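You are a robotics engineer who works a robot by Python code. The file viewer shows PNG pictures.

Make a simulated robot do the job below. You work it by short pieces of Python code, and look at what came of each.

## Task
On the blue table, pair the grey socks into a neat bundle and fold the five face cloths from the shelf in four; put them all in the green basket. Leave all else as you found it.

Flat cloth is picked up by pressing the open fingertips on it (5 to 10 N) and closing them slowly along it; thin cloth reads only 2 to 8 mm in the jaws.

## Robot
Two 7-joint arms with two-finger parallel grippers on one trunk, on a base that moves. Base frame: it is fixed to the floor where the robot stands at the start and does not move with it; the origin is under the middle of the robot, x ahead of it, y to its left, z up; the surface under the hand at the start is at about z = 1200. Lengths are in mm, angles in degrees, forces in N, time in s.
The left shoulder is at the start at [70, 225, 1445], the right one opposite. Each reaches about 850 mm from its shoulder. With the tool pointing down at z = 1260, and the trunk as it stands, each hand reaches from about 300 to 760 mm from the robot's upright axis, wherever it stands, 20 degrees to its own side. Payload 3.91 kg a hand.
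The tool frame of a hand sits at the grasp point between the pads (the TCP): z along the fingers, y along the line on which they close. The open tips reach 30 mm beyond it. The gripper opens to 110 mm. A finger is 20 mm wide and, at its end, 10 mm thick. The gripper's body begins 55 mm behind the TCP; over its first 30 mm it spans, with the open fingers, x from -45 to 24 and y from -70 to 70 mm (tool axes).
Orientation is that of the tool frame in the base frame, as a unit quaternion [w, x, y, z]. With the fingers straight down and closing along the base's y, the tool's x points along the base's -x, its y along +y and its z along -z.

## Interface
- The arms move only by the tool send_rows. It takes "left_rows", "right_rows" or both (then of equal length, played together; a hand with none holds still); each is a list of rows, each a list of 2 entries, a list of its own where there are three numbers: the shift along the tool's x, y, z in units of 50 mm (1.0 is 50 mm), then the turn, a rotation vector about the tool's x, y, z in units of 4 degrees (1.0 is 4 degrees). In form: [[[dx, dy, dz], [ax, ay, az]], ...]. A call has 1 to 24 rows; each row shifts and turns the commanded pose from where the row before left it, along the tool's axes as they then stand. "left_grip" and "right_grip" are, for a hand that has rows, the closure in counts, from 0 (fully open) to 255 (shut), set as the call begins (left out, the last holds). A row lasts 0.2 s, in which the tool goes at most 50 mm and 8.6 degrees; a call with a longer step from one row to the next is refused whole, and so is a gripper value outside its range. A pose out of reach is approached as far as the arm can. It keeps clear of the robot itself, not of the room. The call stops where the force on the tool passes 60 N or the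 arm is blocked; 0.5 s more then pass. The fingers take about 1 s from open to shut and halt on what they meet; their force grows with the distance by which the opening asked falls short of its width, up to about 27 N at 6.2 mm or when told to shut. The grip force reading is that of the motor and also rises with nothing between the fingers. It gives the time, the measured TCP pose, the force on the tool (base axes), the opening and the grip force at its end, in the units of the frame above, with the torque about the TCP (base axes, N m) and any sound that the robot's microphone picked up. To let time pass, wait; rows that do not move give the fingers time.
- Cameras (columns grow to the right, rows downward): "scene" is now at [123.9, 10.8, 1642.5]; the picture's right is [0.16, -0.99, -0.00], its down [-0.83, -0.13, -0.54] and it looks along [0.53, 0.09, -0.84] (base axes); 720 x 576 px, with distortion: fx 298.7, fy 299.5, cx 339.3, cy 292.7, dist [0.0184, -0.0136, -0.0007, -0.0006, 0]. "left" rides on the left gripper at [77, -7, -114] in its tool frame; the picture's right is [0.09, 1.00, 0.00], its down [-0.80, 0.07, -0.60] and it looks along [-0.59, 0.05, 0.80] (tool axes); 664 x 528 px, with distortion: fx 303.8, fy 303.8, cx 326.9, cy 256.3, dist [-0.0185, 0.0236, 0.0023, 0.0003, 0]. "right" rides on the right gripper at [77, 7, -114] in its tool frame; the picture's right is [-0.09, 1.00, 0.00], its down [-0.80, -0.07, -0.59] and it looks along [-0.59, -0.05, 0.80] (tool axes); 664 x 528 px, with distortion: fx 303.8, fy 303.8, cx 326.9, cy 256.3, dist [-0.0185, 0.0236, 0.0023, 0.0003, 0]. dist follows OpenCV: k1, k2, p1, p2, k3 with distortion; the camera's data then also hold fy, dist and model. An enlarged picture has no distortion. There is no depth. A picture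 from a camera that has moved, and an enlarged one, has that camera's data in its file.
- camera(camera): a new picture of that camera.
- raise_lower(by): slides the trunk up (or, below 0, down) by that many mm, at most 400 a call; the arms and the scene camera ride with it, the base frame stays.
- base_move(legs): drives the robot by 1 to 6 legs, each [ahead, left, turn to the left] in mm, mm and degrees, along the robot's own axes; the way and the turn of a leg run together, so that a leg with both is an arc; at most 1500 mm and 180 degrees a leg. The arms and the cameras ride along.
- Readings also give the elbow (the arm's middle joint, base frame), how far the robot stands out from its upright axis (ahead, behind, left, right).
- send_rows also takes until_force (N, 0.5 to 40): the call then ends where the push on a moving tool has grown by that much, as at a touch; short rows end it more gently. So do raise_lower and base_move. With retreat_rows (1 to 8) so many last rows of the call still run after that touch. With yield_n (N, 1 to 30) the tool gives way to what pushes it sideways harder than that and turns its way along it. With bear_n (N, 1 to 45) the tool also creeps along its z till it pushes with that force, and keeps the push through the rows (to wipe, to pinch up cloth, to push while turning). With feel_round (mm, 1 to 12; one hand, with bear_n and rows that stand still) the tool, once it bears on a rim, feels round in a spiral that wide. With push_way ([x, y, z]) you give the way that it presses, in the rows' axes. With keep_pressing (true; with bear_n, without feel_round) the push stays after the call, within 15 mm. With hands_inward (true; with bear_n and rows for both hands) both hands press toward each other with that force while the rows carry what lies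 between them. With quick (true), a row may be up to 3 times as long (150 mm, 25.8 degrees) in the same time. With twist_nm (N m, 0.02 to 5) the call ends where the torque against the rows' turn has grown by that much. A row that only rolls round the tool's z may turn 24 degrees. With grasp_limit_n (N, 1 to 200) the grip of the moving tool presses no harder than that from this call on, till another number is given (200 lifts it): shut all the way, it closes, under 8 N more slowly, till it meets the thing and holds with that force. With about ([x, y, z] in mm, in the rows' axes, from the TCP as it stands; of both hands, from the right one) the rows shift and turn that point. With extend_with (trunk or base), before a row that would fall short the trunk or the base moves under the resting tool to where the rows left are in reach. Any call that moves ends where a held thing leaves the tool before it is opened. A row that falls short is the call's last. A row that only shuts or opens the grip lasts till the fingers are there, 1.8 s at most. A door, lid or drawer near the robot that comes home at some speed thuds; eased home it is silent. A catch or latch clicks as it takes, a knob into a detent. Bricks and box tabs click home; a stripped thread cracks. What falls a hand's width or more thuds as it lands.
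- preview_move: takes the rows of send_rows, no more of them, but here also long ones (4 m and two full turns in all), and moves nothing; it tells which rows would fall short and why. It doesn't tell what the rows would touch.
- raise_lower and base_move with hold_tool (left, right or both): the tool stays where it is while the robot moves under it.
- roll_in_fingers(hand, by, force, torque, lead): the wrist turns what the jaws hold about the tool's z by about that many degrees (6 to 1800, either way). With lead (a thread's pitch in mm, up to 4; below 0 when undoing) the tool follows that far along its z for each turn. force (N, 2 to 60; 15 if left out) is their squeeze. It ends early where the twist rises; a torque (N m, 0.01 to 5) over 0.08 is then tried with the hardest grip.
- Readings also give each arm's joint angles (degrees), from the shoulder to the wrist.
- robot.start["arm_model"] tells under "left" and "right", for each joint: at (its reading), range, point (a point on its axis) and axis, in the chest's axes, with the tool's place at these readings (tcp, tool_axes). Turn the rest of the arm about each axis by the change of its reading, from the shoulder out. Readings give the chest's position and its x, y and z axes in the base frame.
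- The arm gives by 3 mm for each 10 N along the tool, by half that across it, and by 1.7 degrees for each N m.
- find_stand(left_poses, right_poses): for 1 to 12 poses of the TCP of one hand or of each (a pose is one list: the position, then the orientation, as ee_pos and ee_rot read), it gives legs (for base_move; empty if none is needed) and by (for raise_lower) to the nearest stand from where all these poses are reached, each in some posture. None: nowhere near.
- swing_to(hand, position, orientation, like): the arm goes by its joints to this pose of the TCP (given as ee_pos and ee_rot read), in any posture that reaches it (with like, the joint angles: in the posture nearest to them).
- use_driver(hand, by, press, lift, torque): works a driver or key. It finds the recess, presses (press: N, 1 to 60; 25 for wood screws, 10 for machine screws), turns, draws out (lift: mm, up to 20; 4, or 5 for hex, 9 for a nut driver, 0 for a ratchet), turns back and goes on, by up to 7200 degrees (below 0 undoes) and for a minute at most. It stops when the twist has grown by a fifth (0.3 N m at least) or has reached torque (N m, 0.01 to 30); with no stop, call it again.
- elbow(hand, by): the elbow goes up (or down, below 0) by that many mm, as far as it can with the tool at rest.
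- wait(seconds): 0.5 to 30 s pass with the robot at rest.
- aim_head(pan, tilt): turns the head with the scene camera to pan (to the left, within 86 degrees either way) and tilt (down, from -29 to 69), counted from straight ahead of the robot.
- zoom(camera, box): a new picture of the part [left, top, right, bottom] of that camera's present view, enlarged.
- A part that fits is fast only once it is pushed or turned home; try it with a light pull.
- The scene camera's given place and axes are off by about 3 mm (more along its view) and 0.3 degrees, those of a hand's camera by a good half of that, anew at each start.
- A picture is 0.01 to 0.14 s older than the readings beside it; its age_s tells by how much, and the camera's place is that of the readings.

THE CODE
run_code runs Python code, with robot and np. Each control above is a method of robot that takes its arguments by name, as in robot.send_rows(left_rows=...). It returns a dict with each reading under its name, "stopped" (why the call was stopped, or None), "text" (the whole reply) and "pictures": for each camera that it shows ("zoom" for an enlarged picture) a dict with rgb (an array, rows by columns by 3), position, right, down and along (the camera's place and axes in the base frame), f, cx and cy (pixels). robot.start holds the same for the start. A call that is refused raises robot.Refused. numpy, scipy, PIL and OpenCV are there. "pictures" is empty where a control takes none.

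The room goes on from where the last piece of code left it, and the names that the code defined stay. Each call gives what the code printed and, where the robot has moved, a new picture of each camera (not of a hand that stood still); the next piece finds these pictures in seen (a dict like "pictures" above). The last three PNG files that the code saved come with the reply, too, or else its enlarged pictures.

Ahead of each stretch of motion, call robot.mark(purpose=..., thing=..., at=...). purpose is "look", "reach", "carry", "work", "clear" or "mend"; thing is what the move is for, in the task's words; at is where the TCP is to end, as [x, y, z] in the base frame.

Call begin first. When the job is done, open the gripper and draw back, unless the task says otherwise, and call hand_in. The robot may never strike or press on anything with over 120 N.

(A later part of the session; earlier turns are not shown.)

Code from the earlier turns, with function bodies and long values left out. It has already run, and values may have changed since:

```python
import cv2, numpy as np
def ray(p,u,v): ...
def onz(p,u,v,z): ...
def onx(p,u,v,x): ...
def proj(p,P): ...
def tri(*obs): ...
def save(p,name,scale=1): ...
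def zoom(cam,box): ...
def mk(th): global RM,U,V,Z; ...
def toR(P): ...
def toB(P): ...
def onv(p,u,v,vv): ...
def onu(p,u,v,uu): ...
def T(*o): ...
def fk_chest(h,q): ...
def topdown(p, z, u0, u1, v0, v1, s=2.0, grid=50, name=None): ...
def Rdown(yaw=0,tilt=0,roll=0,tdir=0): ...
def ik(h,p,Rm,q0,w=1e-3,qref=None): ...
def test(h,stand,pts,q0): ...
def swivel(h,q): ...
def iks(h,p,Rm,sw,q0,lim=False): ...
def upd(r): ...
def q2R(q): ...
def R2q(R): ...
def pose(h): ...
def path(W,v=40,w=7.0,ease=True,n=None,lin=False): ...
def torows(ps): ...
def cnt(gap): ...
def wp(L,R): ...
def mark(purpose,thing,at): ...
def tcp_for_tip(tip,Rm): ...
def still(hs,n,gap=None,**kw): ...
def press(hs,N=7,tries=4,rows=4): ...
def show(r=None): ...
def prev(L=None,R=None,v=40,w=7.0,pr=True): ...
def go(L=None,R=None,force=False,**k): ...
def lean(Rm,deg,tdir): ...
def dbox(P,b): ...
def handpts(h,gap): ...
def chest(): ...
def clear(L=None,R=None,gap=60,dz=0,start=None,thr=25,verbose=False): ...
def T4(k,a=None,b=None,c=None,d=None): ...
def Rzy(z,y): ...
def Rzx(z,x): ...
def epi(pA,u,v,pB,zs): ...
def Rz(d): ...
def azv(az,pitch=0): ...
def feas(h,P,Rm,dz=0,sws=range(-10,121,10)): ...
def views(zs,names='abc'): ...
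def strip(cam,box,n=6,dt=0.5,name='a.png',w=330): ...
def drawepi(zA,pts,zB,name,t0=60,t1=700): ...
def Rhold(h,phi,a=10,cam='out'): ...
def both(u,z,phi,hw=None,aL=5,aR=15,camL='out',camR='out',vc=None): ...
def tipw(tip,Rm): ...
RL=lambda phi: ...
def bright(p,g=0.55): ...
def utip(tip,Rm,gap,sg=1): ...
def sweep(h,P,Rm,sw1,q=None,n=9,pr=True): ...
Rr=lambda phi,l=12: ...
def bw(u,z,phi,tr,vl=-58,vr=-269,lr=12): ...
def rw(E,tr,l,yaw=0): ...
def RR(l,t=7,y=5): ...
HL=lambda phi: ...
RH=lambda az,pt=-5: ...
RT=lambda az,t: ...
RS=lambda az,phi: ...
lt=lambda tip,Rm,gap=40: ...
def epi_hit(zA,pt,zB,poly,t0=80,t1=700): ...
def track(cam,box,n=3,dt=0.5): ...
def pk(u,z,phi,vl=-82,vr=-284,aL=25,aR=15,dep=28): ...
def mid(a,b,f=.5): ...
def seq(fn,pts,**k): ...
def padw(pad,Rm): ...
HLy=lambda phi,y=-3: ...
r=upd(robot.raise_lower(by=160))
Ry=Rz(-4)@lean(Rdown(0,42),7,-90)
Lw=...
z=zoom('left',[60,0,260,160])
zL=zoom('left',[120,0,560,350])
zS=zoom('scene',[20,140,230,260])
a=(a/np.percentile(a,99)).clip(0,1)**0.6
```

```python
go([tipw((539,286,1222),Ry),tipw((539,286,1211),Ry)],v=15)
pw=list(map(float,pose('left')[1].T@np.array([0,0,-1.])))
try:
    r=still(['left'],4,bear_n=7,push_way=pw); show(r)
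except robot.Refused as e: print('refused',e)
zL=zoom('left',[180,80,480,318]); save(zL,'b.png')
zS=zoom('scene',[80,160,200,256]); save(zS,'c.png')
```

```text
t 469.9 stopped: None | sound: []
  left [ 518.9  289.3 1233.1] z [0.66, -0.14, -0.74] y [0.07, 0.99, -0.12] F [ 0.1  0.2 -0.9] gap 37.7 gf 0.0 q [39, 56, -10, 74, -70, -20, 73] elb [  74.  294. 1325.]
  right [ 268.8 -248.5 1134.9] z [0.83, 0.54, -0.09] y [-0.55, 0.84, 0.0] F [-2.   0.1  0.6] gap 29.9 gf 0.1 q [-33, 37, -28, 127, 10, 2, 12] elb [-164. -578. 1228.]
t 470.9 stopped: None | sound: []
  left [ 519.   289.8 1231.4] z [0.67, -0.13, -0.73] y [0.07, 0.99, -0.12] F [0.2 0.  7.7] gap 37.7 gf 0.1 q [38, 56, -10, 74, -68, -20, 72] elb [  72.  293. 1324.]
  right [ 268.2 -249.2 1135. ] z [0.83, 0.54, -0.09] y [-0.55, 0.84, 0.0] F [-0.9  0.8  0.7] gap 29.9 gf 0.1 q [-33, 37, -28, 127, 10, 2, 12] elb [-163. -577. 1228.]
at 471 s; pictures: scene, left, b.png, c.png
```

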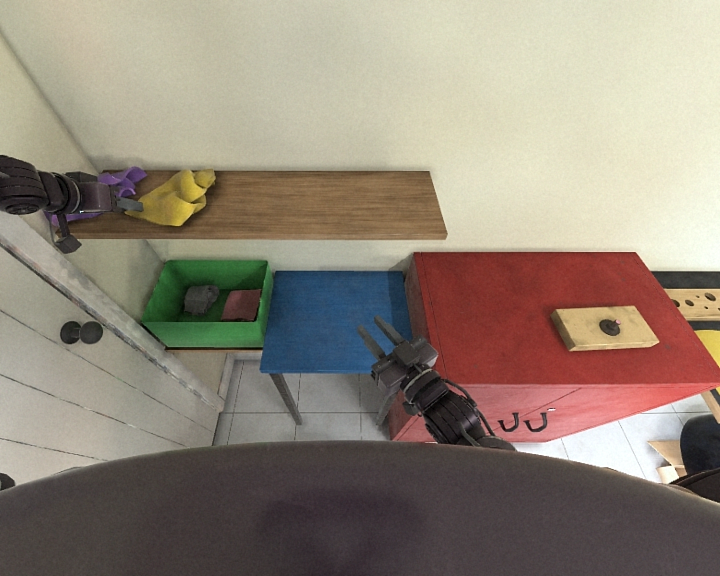

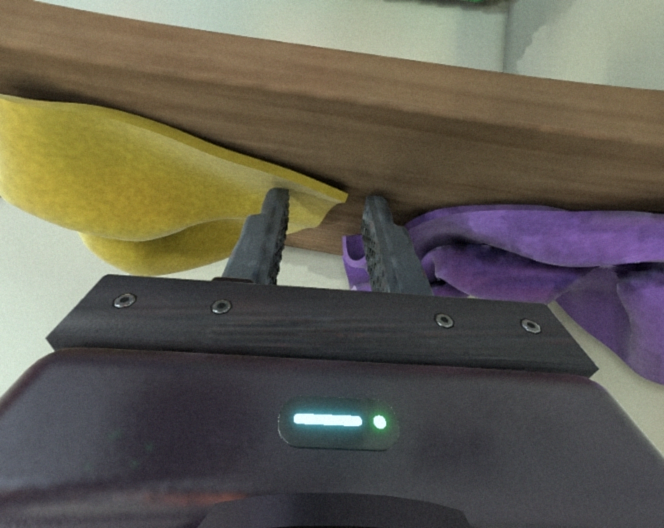

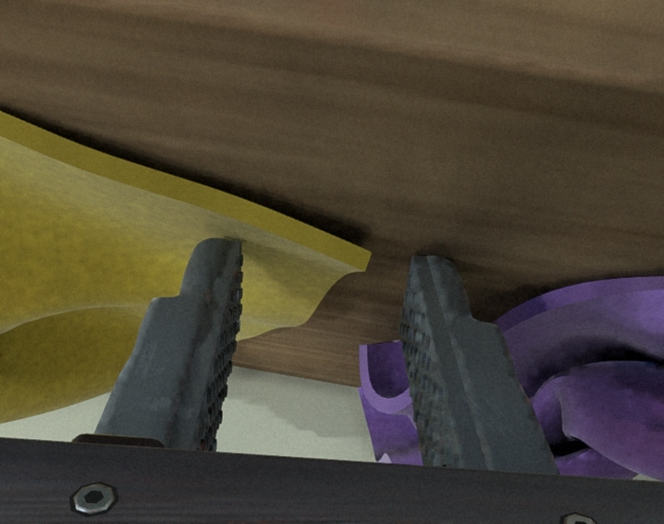

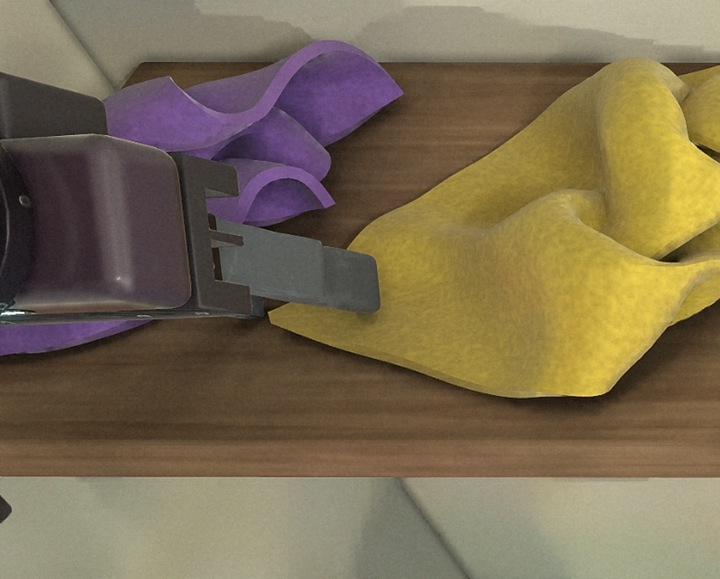

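```python
r=still(['left'],7,gap=0,bear_n=7,push_way=pw); show(r)
zL=zoom('left',[180,80,480,318]); save(zL,'b.png')
zS=zoom('scene',[80,160,200,256]); save(zS,'c.png')
```

```text
t 473.1 stopped: None | sound: []
  left [ 519.   289.2 1231.1] z [0.67, -0.14, -0.73] y [0.07, 0.99, -0.12] F [0.  0.7 6.7] gap 2.7 gf 27.0 q [38, 56, -10, 74, -68, -20, 72] elb [  73.  293. 1324.]
  right [ 268.4 -249.2 1135.1] z [0.83, 0.54, -0.09] y [-0.55, 0.84, 0.0] F [-2.   1.3  1.1] gap 29.9 gf 0.1 q [-33, 37, -28, 127, 10, 2, 12] elb [-163. -577. 1228.]
at 473 s; pictures: scene, left, b.png, c.png
```

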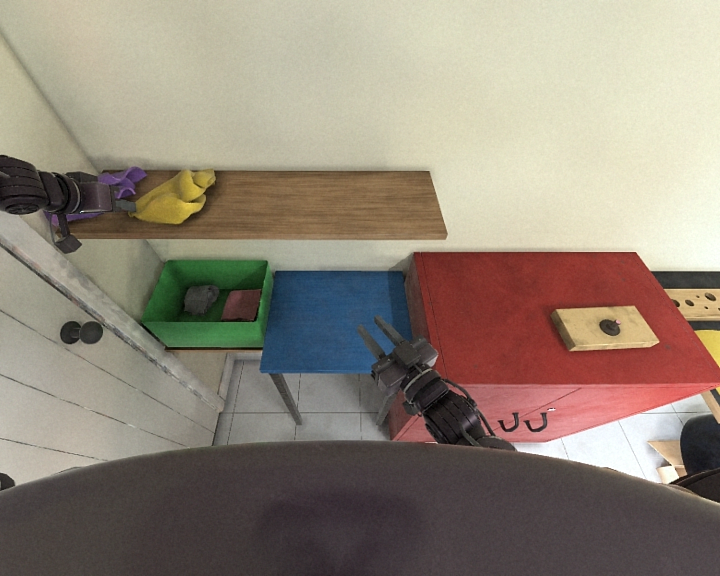

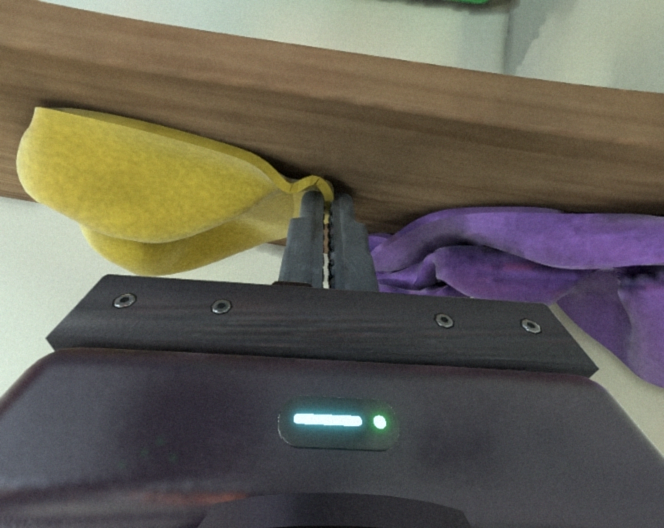

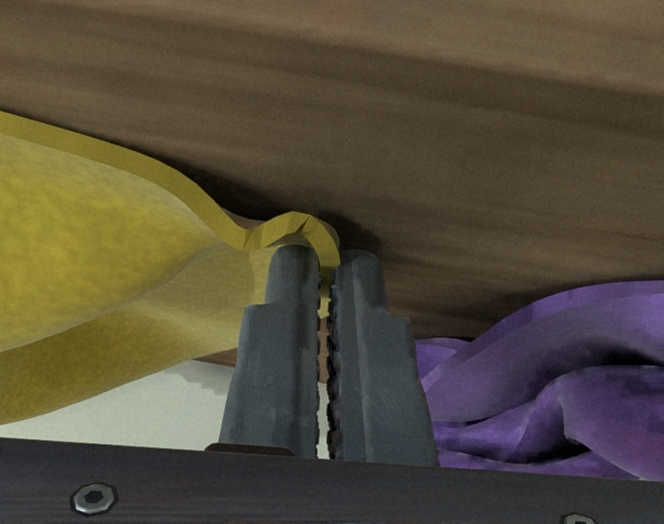

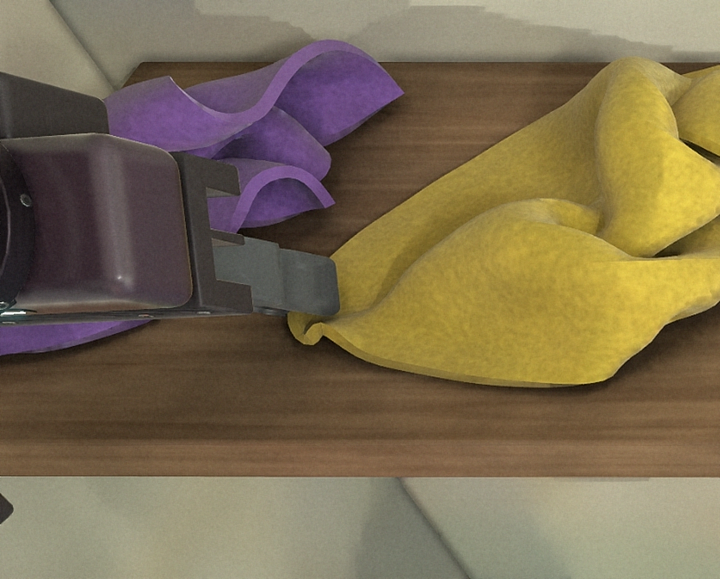

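```python
Lw=[((508,280,1300),Rz(-4)@Rdown(-10,52)),((462,205,1385),Rz(-8)@Rdown(-45,66)),((395,70,1425),Rz(-25)@Rdown(-80,72)),((340,-45,1405),RS(-48,72))]
print(prev(Lw)); clear(Lw,None,gap=5,thr=40)
mark('carry','yellow face cloth',(377,-135,1173))
go(Lw,v=34)
zP3=zoom('scene',[170,120,420,320]); save(zP3,'b.png')
```

```text
True
left ikerr 0.0 N 20 j4min 73 j4max 140 j6min -19 end [  6. 108.  -4. 140.  -6.   3.  14.] {('fing', 'shelf'): (1, 0), ('body', 'frame'): (27, 0), ('wrist', 'frame'): (31, 0), ('fore', 'lwall'): (18, 7), ('fore', 'frame'): (13, 0), ('upper', 'lwall'): (21, 7)}
t 478.6 stopped: None | sound: []
  left [ 342.8  -44.8 1400.1] z [0.64, -0.7, -0.32] y [0.22, -0.23, 0.95] F [-0.9  1.4 -2. ] gap 2.4 gf 26.9 q [15, 76, 2, 139, -40, -1, 4] elb [  -8.  336. 1378.]
  right [ 268.7 -249.  1134.9] z [0.83, 0.54, -0.09] y [-0.55, 0.84, 0.0] F [-1.1  0.9  0. ] gap 29.9 gf 0.1 q [-33, 37, -28, 127, 10, 2, 12] elb [-163. -577. 1228.]
  !! left off by 5.7
at 479 s; pictures: scene, left, b.png
```

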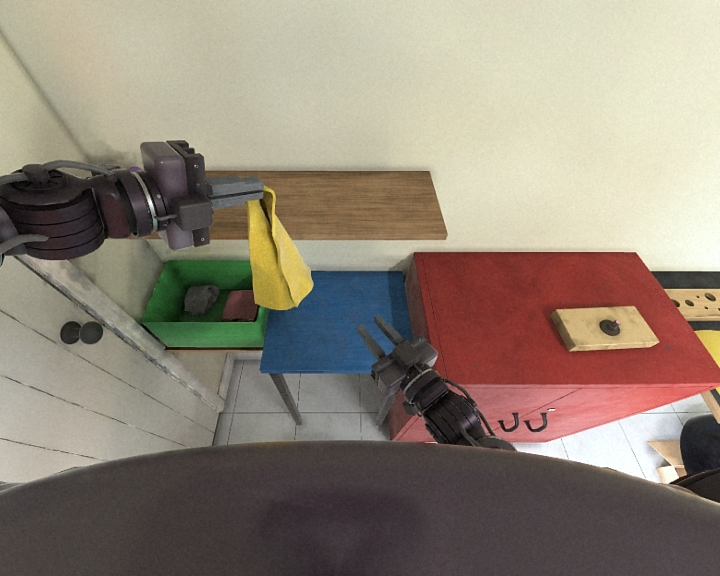

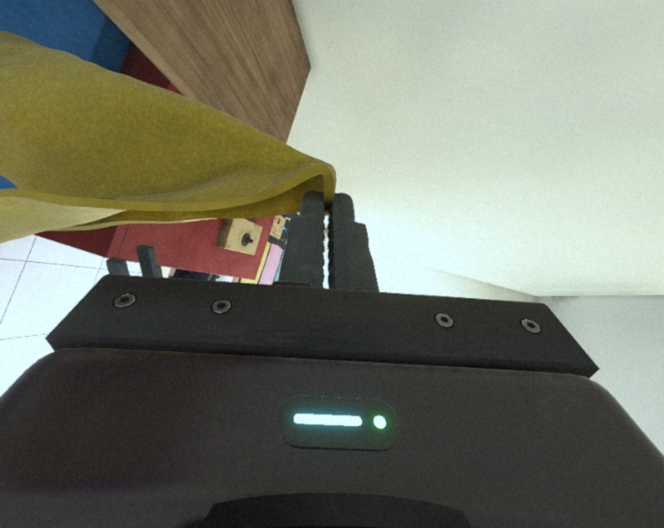

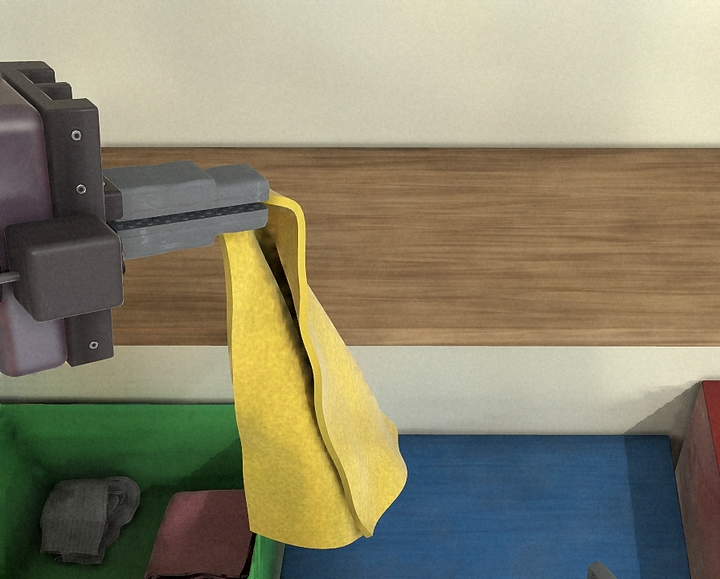

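```python
r=upd(robot.raise_lower(by=-95)); show(r)
r=upd(robot.wait(seconds=1.5))
zS=zoom('scene',[220,150,370,320]); save(zS,'a.png')
zR=zoom('right',[220,60,560,330]); save(zR,'b.png')
zL=zoom('left',[0,0,380,300]); save(bright(zL,.7),'c.png')
```

```text
t 482.4 stopped: None | sound: []
  left [ 342.4  -44.6 1305.9] z [0.64, -0.7, -0.31] y [0.22, -0.22, 0.95] F [ 0.   0.4 -3.4] gap 2.4 gf 27.4 q [15, 76, 2, 139, -40, -1, 5] elb [  -8.  336. 1283.]
  right [ 269.  -249.  1040.3] z [0.83, 0.54, -0.09] y [-0.55, 0.84, 0.0] F [-1.7  0.5  1.4] gap 29.9 gf 0.1 q [-33, 37, -28, 128, 10, 2, 12] elb [-163. -577. 1132.]
at 485 s; pictures: scene, right, left, a.png, b.png, c.png
```

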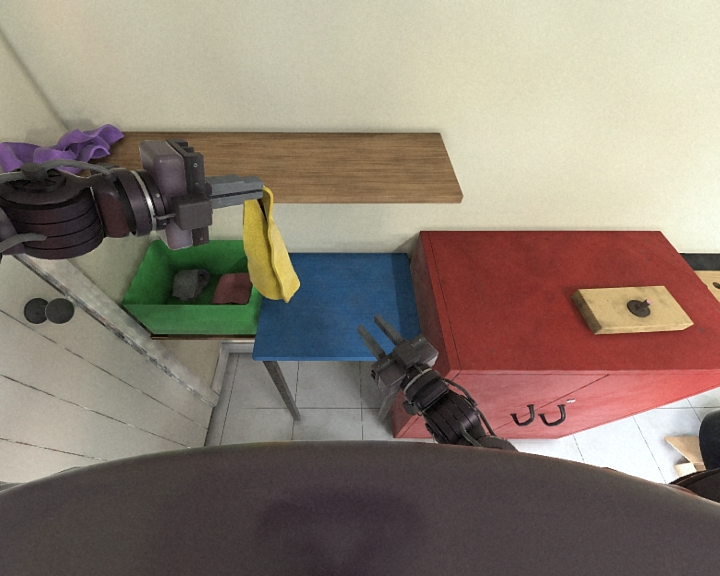

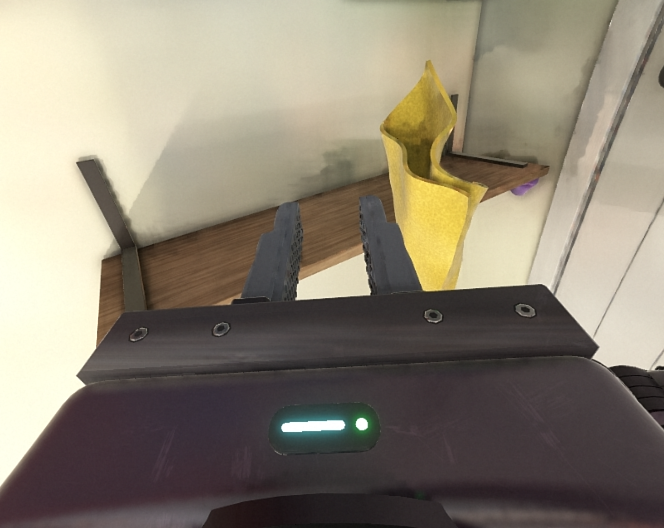

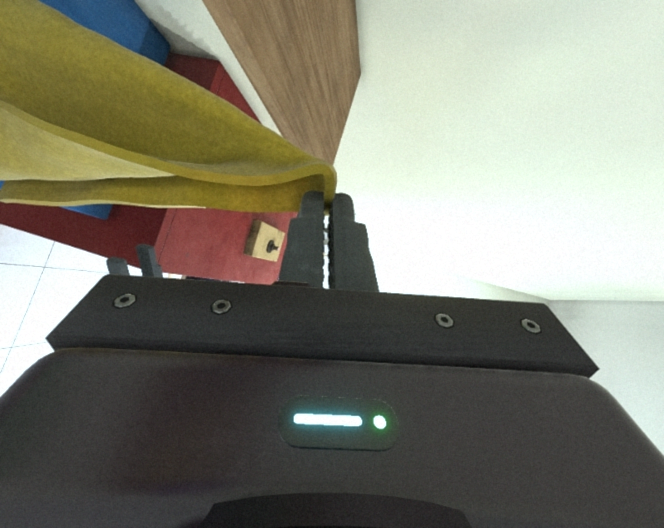

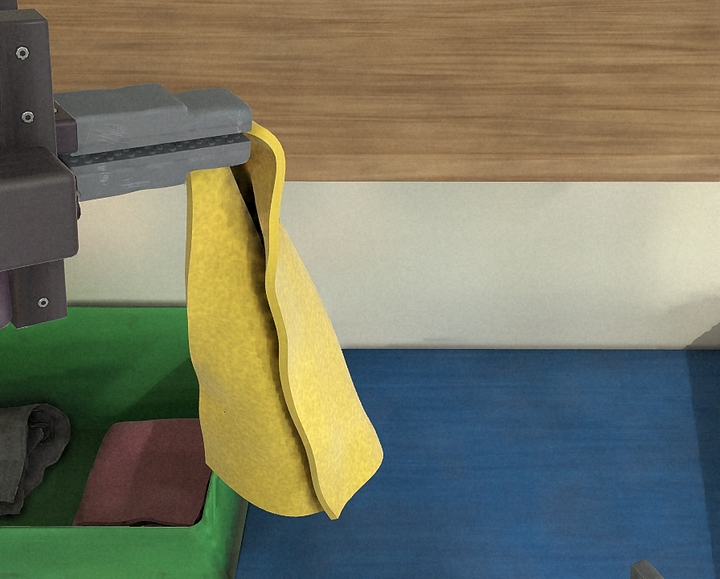

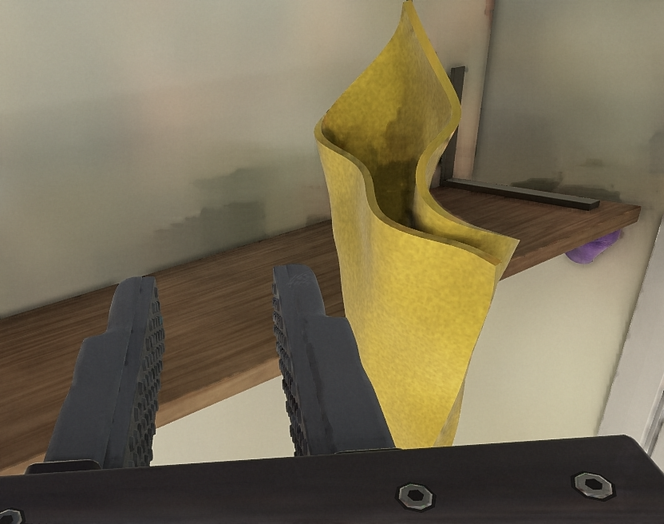

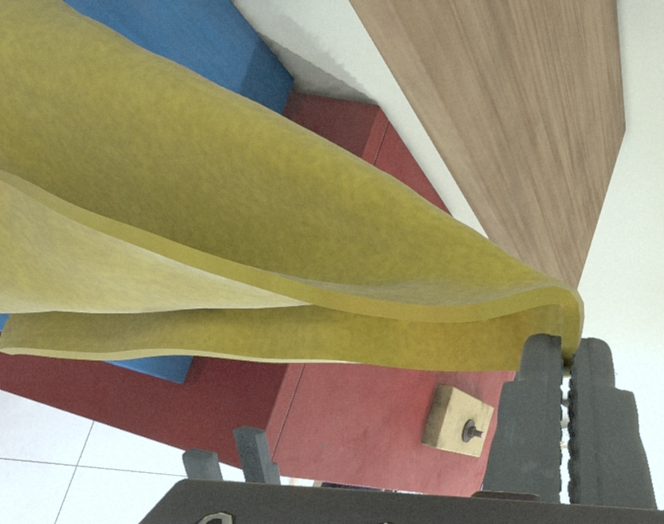

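```python
Bq=T((zS,336,518),(zR,497,266)); print('B',Bq)
print('C',T((zS,206,462),(zR,518,240)))
for pt in [(470,250),(440,240),(410,232),(385,220)]: print('e2',epi_hit(zR,pt,zS,[(336,518),(346,500),(362,485),(378,470),(383,455)],100,500))
for pt in [(490,310),(472,360),(452,410)]: print('e1',epi_hit(zR,pt,zS,[(336,518),(315,480),(295,420),(283,370),(272,280)],100,500))
p0,R0=pose('left'); print(p0+27*R0[:,2])
```

```text
B (array([ 313. ,  -79. , 1076.5]), [4.9, 4.9])
C (array([ 344.9,   -6.9, 1088.4]), [1.8, 1.8])
e2 (array([ 321.,  -80., 1069.]), np.float64(1.6))
e2 (array([ 335.,  -84., 1067.]), np.float64(0.2))
e2 (array([ 347.,  -90., 1064.]), np.float64(0.2))
e2 (array([ 358.,  -95., 1059.]), np.float64(0.3))
e1 (array([ 305.,  -83., 1092.]), np.float64(5.3))
e1 (array([ 314.,  -76., 1124.]), np.float64(0.4))
e1 (array([ 324.,  -72., 1161.]), np.float64(0.3))
[ 359.5  -63.6 1296.7]
at 485 s; pictures: none, as the robot has not moved
```

```python
for pt in [(470,225),(432,207),(420,175)]: print('C edge',epi_hit(zR,pt,zS,[(206,462),(230,492),(260,508),(290,516),(322,513)],100,500))
Rm=RS(-14,70); P=np.array([400,-135,1175.])-27*Rm[:,2]
Lw=[(P,Rm)]; Rw=[((285,-197,965),RH(18))]
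print(prev(Lw,Rw)); clear(Lw,Rw,gap=30)
mark('reach','yellow face cloth',(368,-173,961))
go(Lw,Rw,gr=28,n=14)
r=upd(robot.wait(seconds=2.5))
zS=zoom('scene',[265,225,395,355]); save(zS,'a.png')
zR=zoom('right',[170,0,490,254]); save(zR,'b.png')
```

```text
C edge (array([ 330.,  -69., 1062.]), np.float64(0.1))
C edge (array([ 347.,  -76., 1055.]), np.float64(22.8))
C edge (array([ 357.,  -74., 1042.]), np.float64(25.2))
True
left ikerr 0.2 N 7 j4min 134 j4max 142 j6min -69 end [ 55.  50. -84. 134.  23. -69. -32.] {('fore', 'lwall'): (23, 0)}
right ikerr 0.0 N 7 j4min 107 j4max 127 j6min 2 end [-30.   9. -34. 107.  17.  10.  -5.] {}
t 490.8 stopped: None | sound: []
  left [ 375.7 -128.5 1183.8] z [0.91, -0.23, -0.34] y [0.33, -0.09, 0.94] F [-0.1  1.1 -2.3] gap 2.4 gf 27.2 q [43, 46, -76, 134, 34, -67, -50] elb [ 109.  249. 1191.]
  right [ 285.4 -198.5  964.5] z [0.95, 0.3, -0.09] y [-0.31, 0.95, -0.01] F [-1.3  2.1  1.8] gap 26.9 gf 0.1 q [-28, 13, -38, 107, 23, 10, -2] elb [-169. -463. 1082.]
at 494 s; pictures: scene, right, left, a.png, b.png
```

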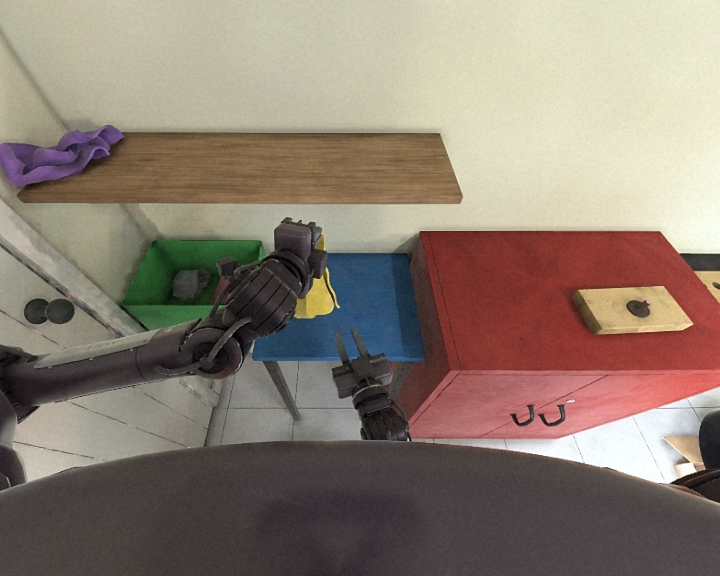

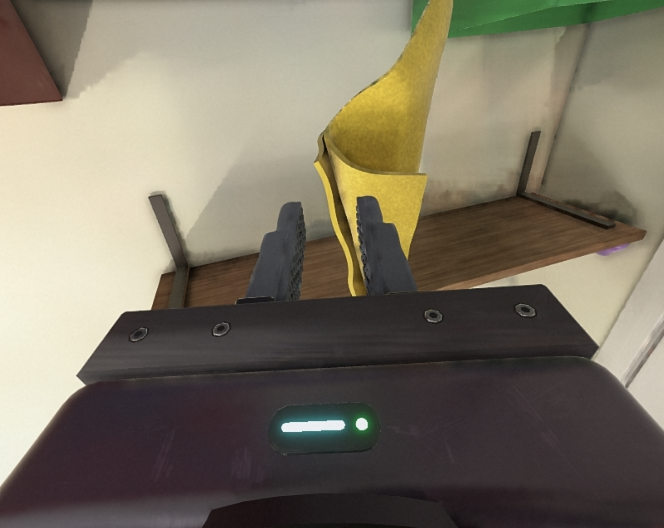

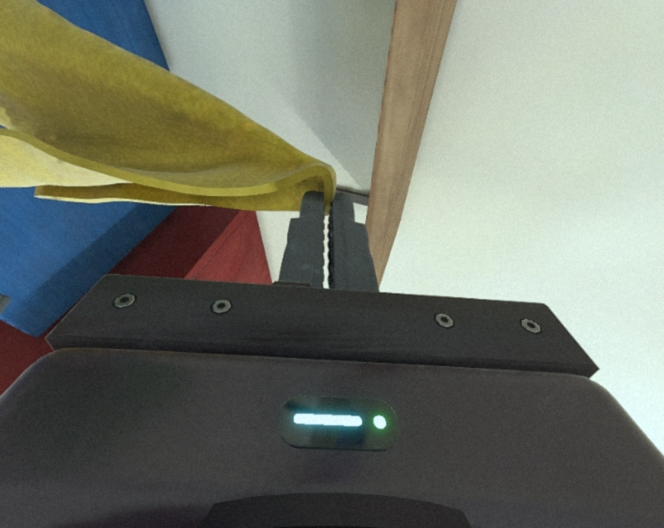

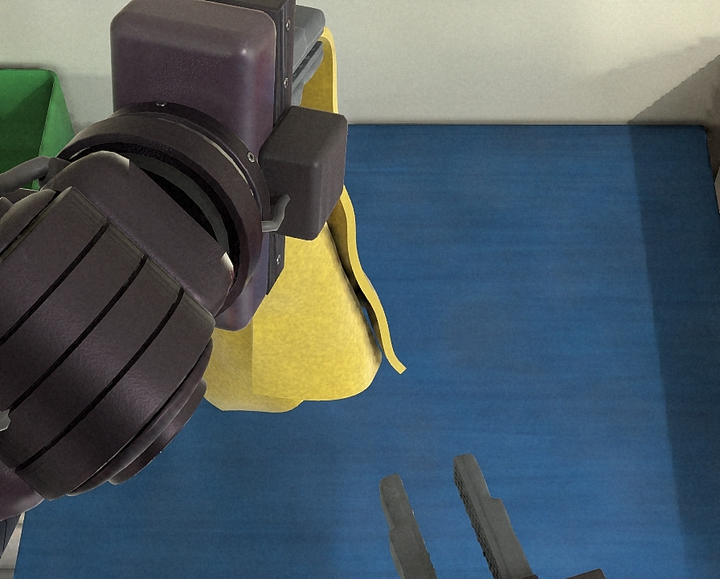

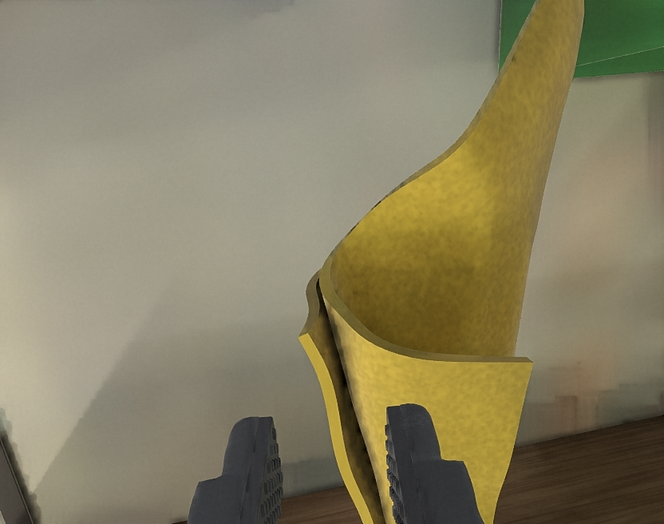

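```python
zS=zoom('scene',[300,270,370,326]); zR=zoom('right',[270,100,440,235]); zL=zoom('left',[0,110,200,270])
save(zS,'a.png'); save(zR,'b.png'); save(bright(zL,.7),'c.png')
```

```text
at 494 s; pictures: a.png, b.png, c.png
```

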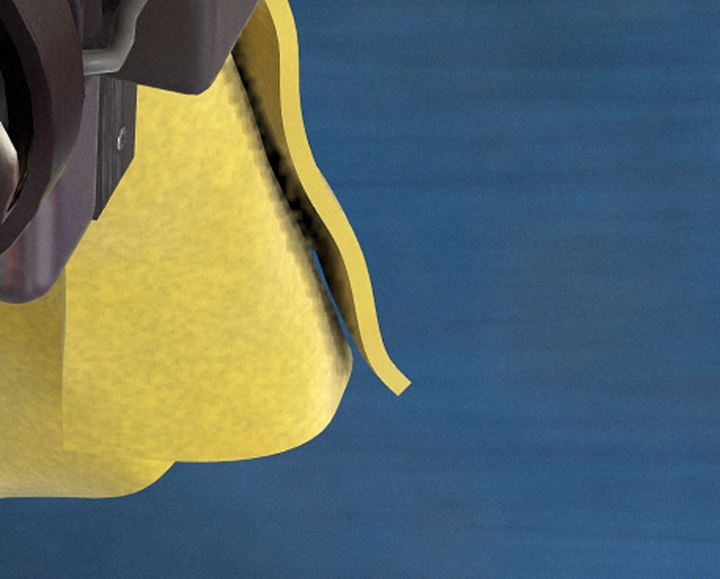

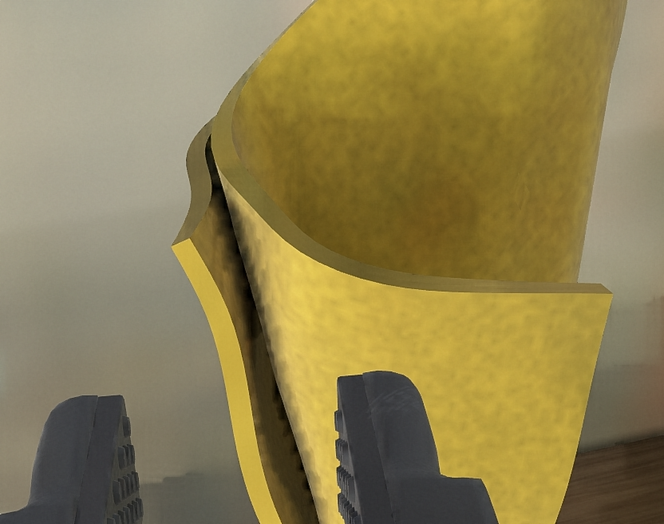

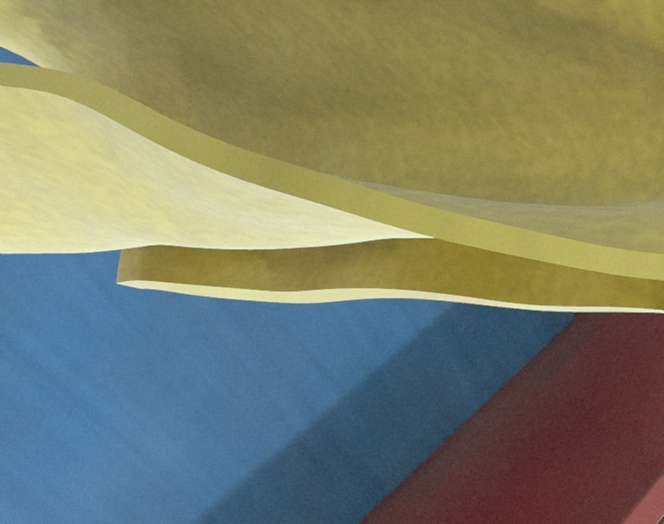

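```python
print('B',T((zS,404,389),(zR,181,242)),T((zS,398,395),(zL,117,283)),T((zR,190,238),(zL,117,283)))
print('C',T((zS,63,450),(zR,612,294)))
poly=[(63,450),(120,458),(180,462),(250,458),(300,445),(330,420),(348,385),(352,355),(340,325),(310,250)]
for pt in [(500,294),(400,290),(340,274),(290,245),(250,208),(222,170),(212,135)]: print('C edge',epi_hit(zR,pt,zS,poly,120,350))
pr,Rrr=pose('right'); print(pr)
```

```text
B (array([ 384.2, -176.7,  952.6]), [1.2, 1.2]) (array([ 385.7, -175.7,  945.1]), [1.7, 1.7]) (array([ 382.4, -172.9,  951. ]), [1.3, 1.3])
C (array([ 357.5, -101.5,  968.2]), [1.7, 1.7])
C edge (array([ 358., -123.,  964.]), np.float64(0.5))
C edge (array([ 361., -142.,  961.]), np.float64(0.4))
C edge (array([ 365., -151.,  958.]), np.float64(0.6))
C edge (array([ 373., -158.,  953.]), np.float64(0.1))
C edge (array([ 382., -162.,  948.]), np.float64(0.4))
C edge (array([ 391., -164.,  942.]), np.float64(0.2))
C edge (array([ 395., -164.,  937.]), np.float64(0.2))
[ 285.3 -198.4  964.5]
at 494 s; pictures: none, as the robot has not moved
```

```python
Rm=Rzx(azv(10,-5),(0,-0.2,-1))
Rw=[tipw((355,-184,960),Rm),tipw((386,-179,958),Rm),tipw((409,-180,956),Rm)]
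go(R=Rw,v=20)
zR=zoom('right',[220,90,440,265]); save(zR,'b.png')
zS=zoom('scene',[300,270,370,326]); save(zS,'a.png')
```

```text
t 495.6 stopped: None | sound: []
  left [ 375.8 -128.1 1184. ] z [0.91, -0.23, -0.34] y [0.33, -0.09, 0.94] F [-0.   1.  -2.6] gap 2.4 gf 27.1 q [43, 46, -76, 134, 34, -67, -50] elb [ 109.  249. 1192.]
  right [ 379.6 -184.7  958.9] z [0.98, 0.18, -0.09] y [-0.19, 0.96, -0.19] F [-3.   0.8  0. ] gap 26.9 gf 0.1 q [-14, 2, -37, 93, 27, 6, -13] elb [-100. -404. 1054.]
at 496 s; pictures: scene, right, b.png, a.png
```

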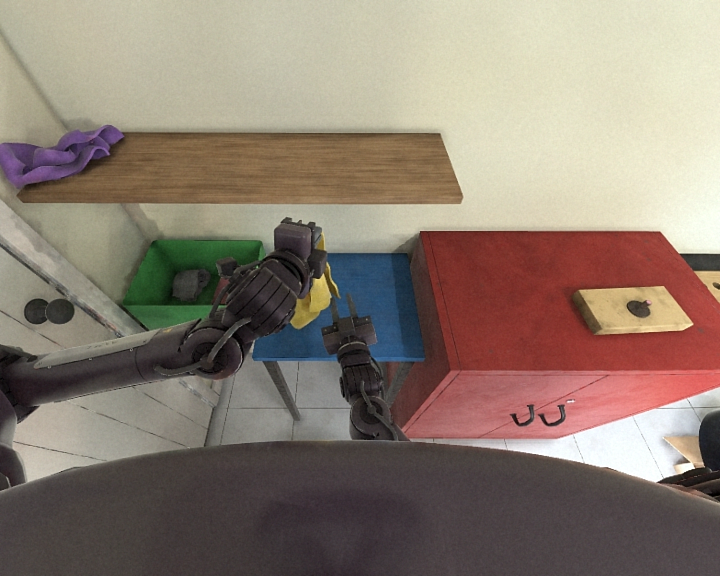

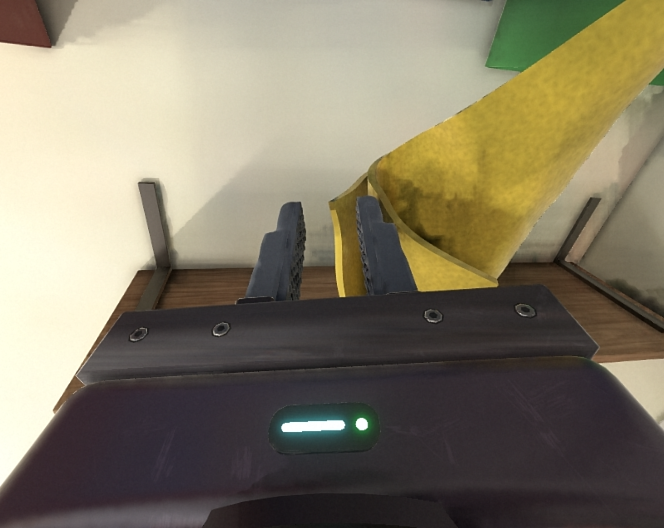

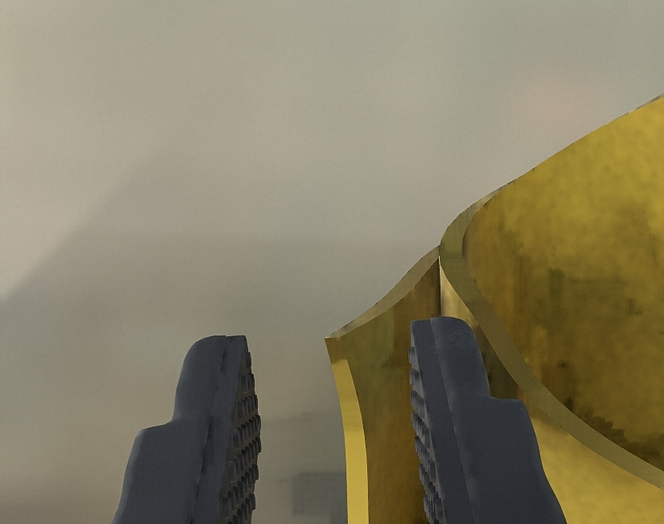

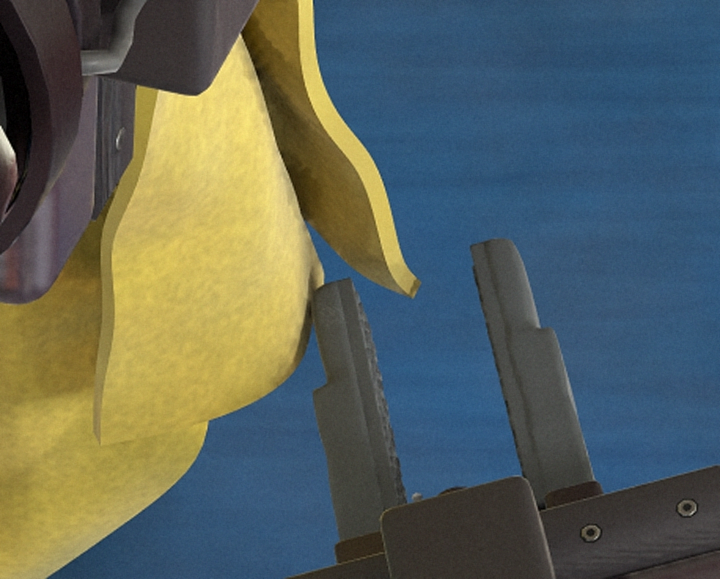

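```python
pr,Rrr=pose('right')
go(R=[(pr+[0,-13,-2],Rrr)],n=4,pad=3)
zR=zoom('right',[220,90,440,265]); save(zR,'b.png')
zS=zoom('scene',[300,270,370,326]); save(zS,'a.png')
```

```text
t 499.6 stopped: None | sound: []
  left [ 375.9 -128.2 1183.9] z [0.91, -0.23, -0.34] y [0.33, -0.09, 0.94] F [ 0.1  1.  -2.5] gap 2.4 gf 27.2 q [43, 46, -76, 134, 34, -67, -50] elb [ 109.  249. 1192.]
  right [ 379.8 -198.1  956.6] z [0.98, 0.17, -0.09] y [-0.19, 0.96, -0.19] F [-1.7  2.2  1.3] gap 26.9 gf 0.1 q [-14, 4, -36, 94, 26, 6, -12] elb [-103. -413. 1055.]
at 500 s; pictures: scene, right, b.png, a.png
```

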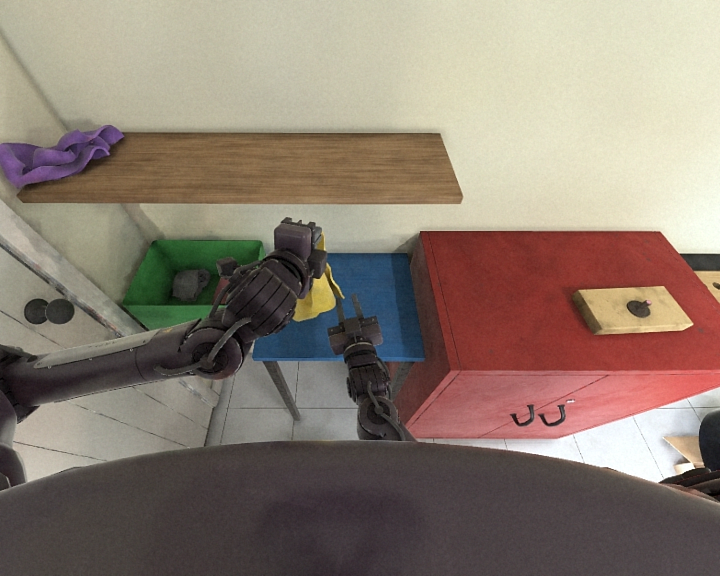

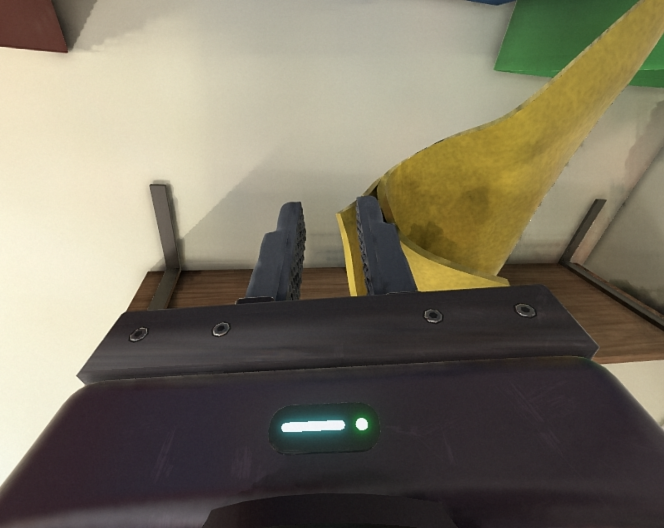

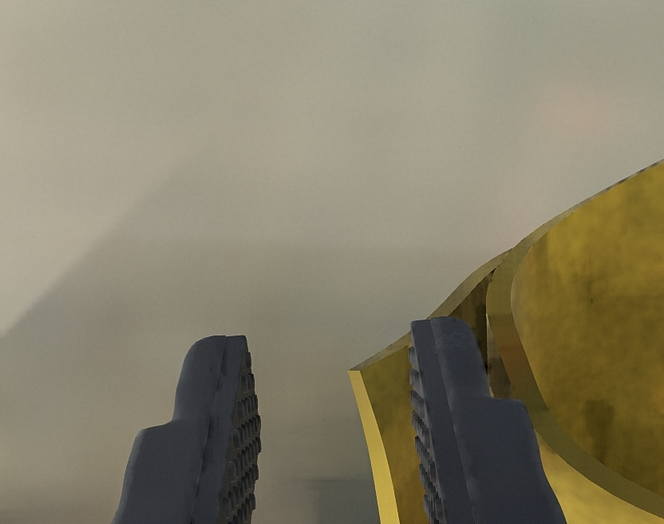

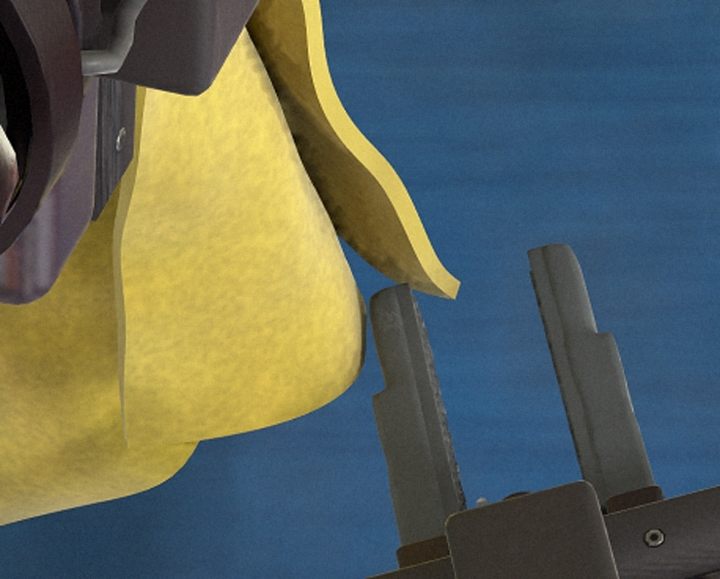

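```python
Bq=T((zS,457,290),(zR,355,371)); pr,Rrr=pose('right'); print(Bq,Rrr.T@(Bq[0]-pr))
for pt in [(385,352),(420,322),(460,285),(500,255)]:
    X=epi_hit(zR,pt,zS,[(453,298),(415,292),(380,275),(345,240),(320,200)],100,350); print(X,(Rrr.T@(X[0]-pr)).round(0))
for pt in [(372,420),(385,480),(392,520)]:
    X=epi_hit(zR,pt,zS,[(457,290),(430,250),(400,195),(350,135),(325,90),(312,0)],100,350); print('top',X,(Rrr.T@(X[0]-pr)).round(0))
```

```text
(array([ 410.2, -188.6,  954.9]), [1.4, 1.4]) [-1.8  3.8 31.6]
(array([ 412., -182.,  952.]), np.float64(0.4)) [-0. 10. 35.]
(array([ 418., -174.,  948.]), np.float64(0.4)) [ 2. 18. 42.]
(array([ 437., -160.,  947.]), np.float64(0.2)) [-1. 28. 64.]
(array([ 442., -150.,  942.]), np.float64(31.2)) [ 1. 38. 71.]
top (array([ 420., -180.,  970.]), np.float64(0.2)) [-19.   7.  41.]
top (array([ 419., -175.,  984.]), np.float64(0.3)) [-33.  10.  40.]
top (array([ 417., -173.,  992.]), np.float64(0.3)) [-42.  11.  38.]
at 500 s; pictures: none, as the robot has not moved
```

```python
mark('mend','yellow face cloth',(380,-183,958))
Rw=[tipw((392,-186,955),Rm),tipw((368,-180,962),Rm),tipw((355,-170,1012),Rm)]
go(R=Rw,v=12)
r=upd(robot.wait(seconds=1.0))
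zS=zoom('scene',[295,255,375,326]); zR=zoom('right',[250,30,470,230])
save(zS,'a.png'); save(zR,'b.png')
```

```text
t 502.5 stopped: None | sound: []
  left [ 375.8 -128.1 1183.8] z [0.91, -0.23, -0.34] y [0.33, -0.09, 0.94] F [ 0.1  1.  -2.5] gap 2.4 gf 27.4 q [43, 46, -76, 134, 34, -67, -50] elb [ 109.  249. 1192.]
  right [ 324.9 -174.8 1014.3] z [0.98, 0.18, -0.09] y [-0.19, 0.96, -0.19] F [-2.2  1.4 -2.5] gap 26.9 gf 0.0 q [-23, 4, -42, 108, 31, 2, -21] elb [-147. -414. 1067.]
at 504 s; pictures: scene, right, a.png, b.png
```

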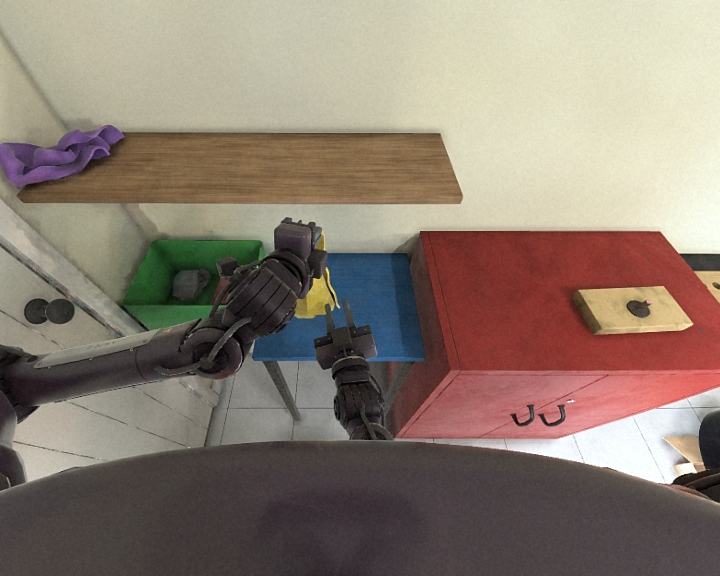

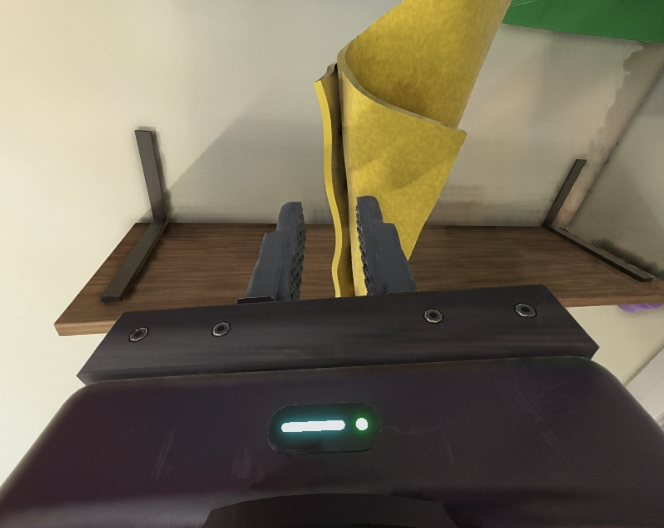

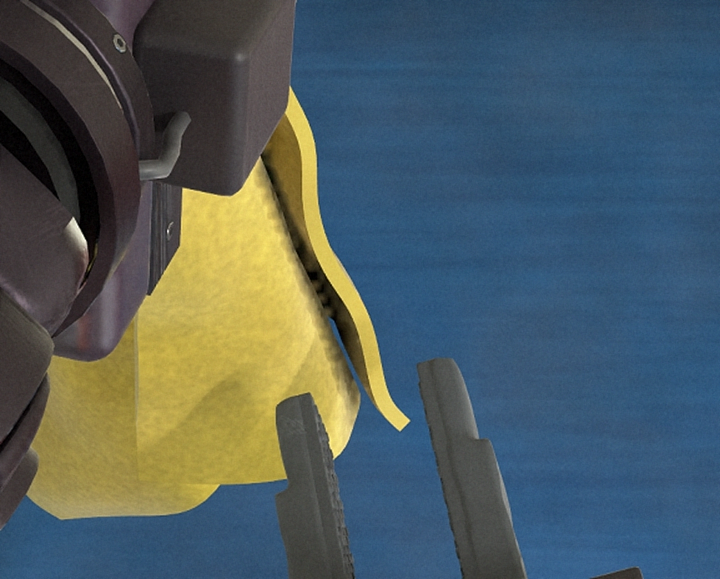

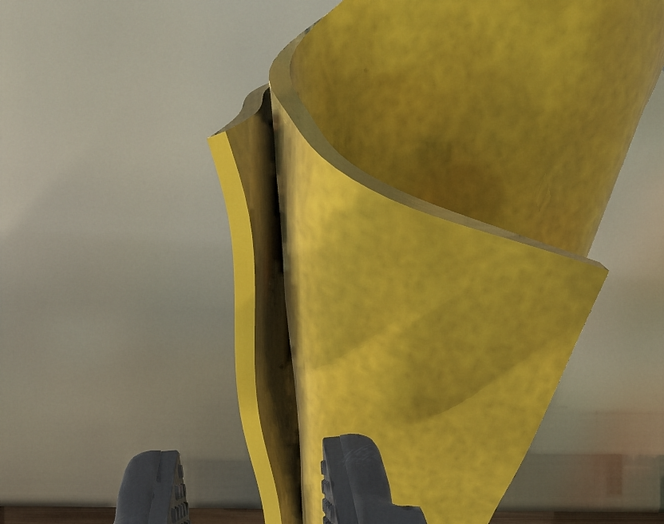

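```python
print('B',T((zS,405,426),(zR,217,135)))
edge=[(405,426),(385,400),(372,355),(360,315),(345,285),(322,255),(311,220),(310,170),(305,135),(289,100)]
for pt in [(232,185),(243,250),(245,320),(247,390),(257,450),(270,520)]: print('edge',epi_hit(zR,pt,zS,edge,100,350))
sil=[(359,410),(348,370),(328,322),(305,270),(285,215),(262,155)]
for pt in [(275,130),(280,200),(287,280),(295,360),(301,440),(303,520)]: print('C sil',epi_hit(zR,pt,zS,sil,100,350))
```

```text
B (array([ 385.5, -178.8,  952.5]), [1.9, 1.9])
edge (array([ 418., -167.,  963.]), np.float64(0.1))
edge (array([ 418., -163.,  978.]), np.float64(0.2))
edge (array([ 409., -163.,  993.]), np.float64(0.2))
edge (array([ 399., -162., 1007.]), np.float64(0.1))
edge (array([ 435., -149., 1038.]), np.float64(0.1))
edge (array([ 393., -154., 1041.]), np.float64(8.0))
C sil (array([ 428., -156.,  951.]), np.float64(0.1))
C sil (array([ 427., -153.,  966.]), np.float64(0.2))
C sil (array([ 432., -147.,  986.]), np.float64(0.1))
C sil (array([ 439., -140., 1010.]), np.float64(1.0))
C sil (array([ 424., -139., 1029.]), np.float64(8.8))
C sil (array([ 408., -140., 1048.]), np.float64(12.5))
at 504 s; pictures: none, as the robot has not moved
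```

```python
zL=zoom('left',[0,100,340,260]); save(bright(zL,.7),'a.png')
```

```text
at 505 s; pictures: a.png
```

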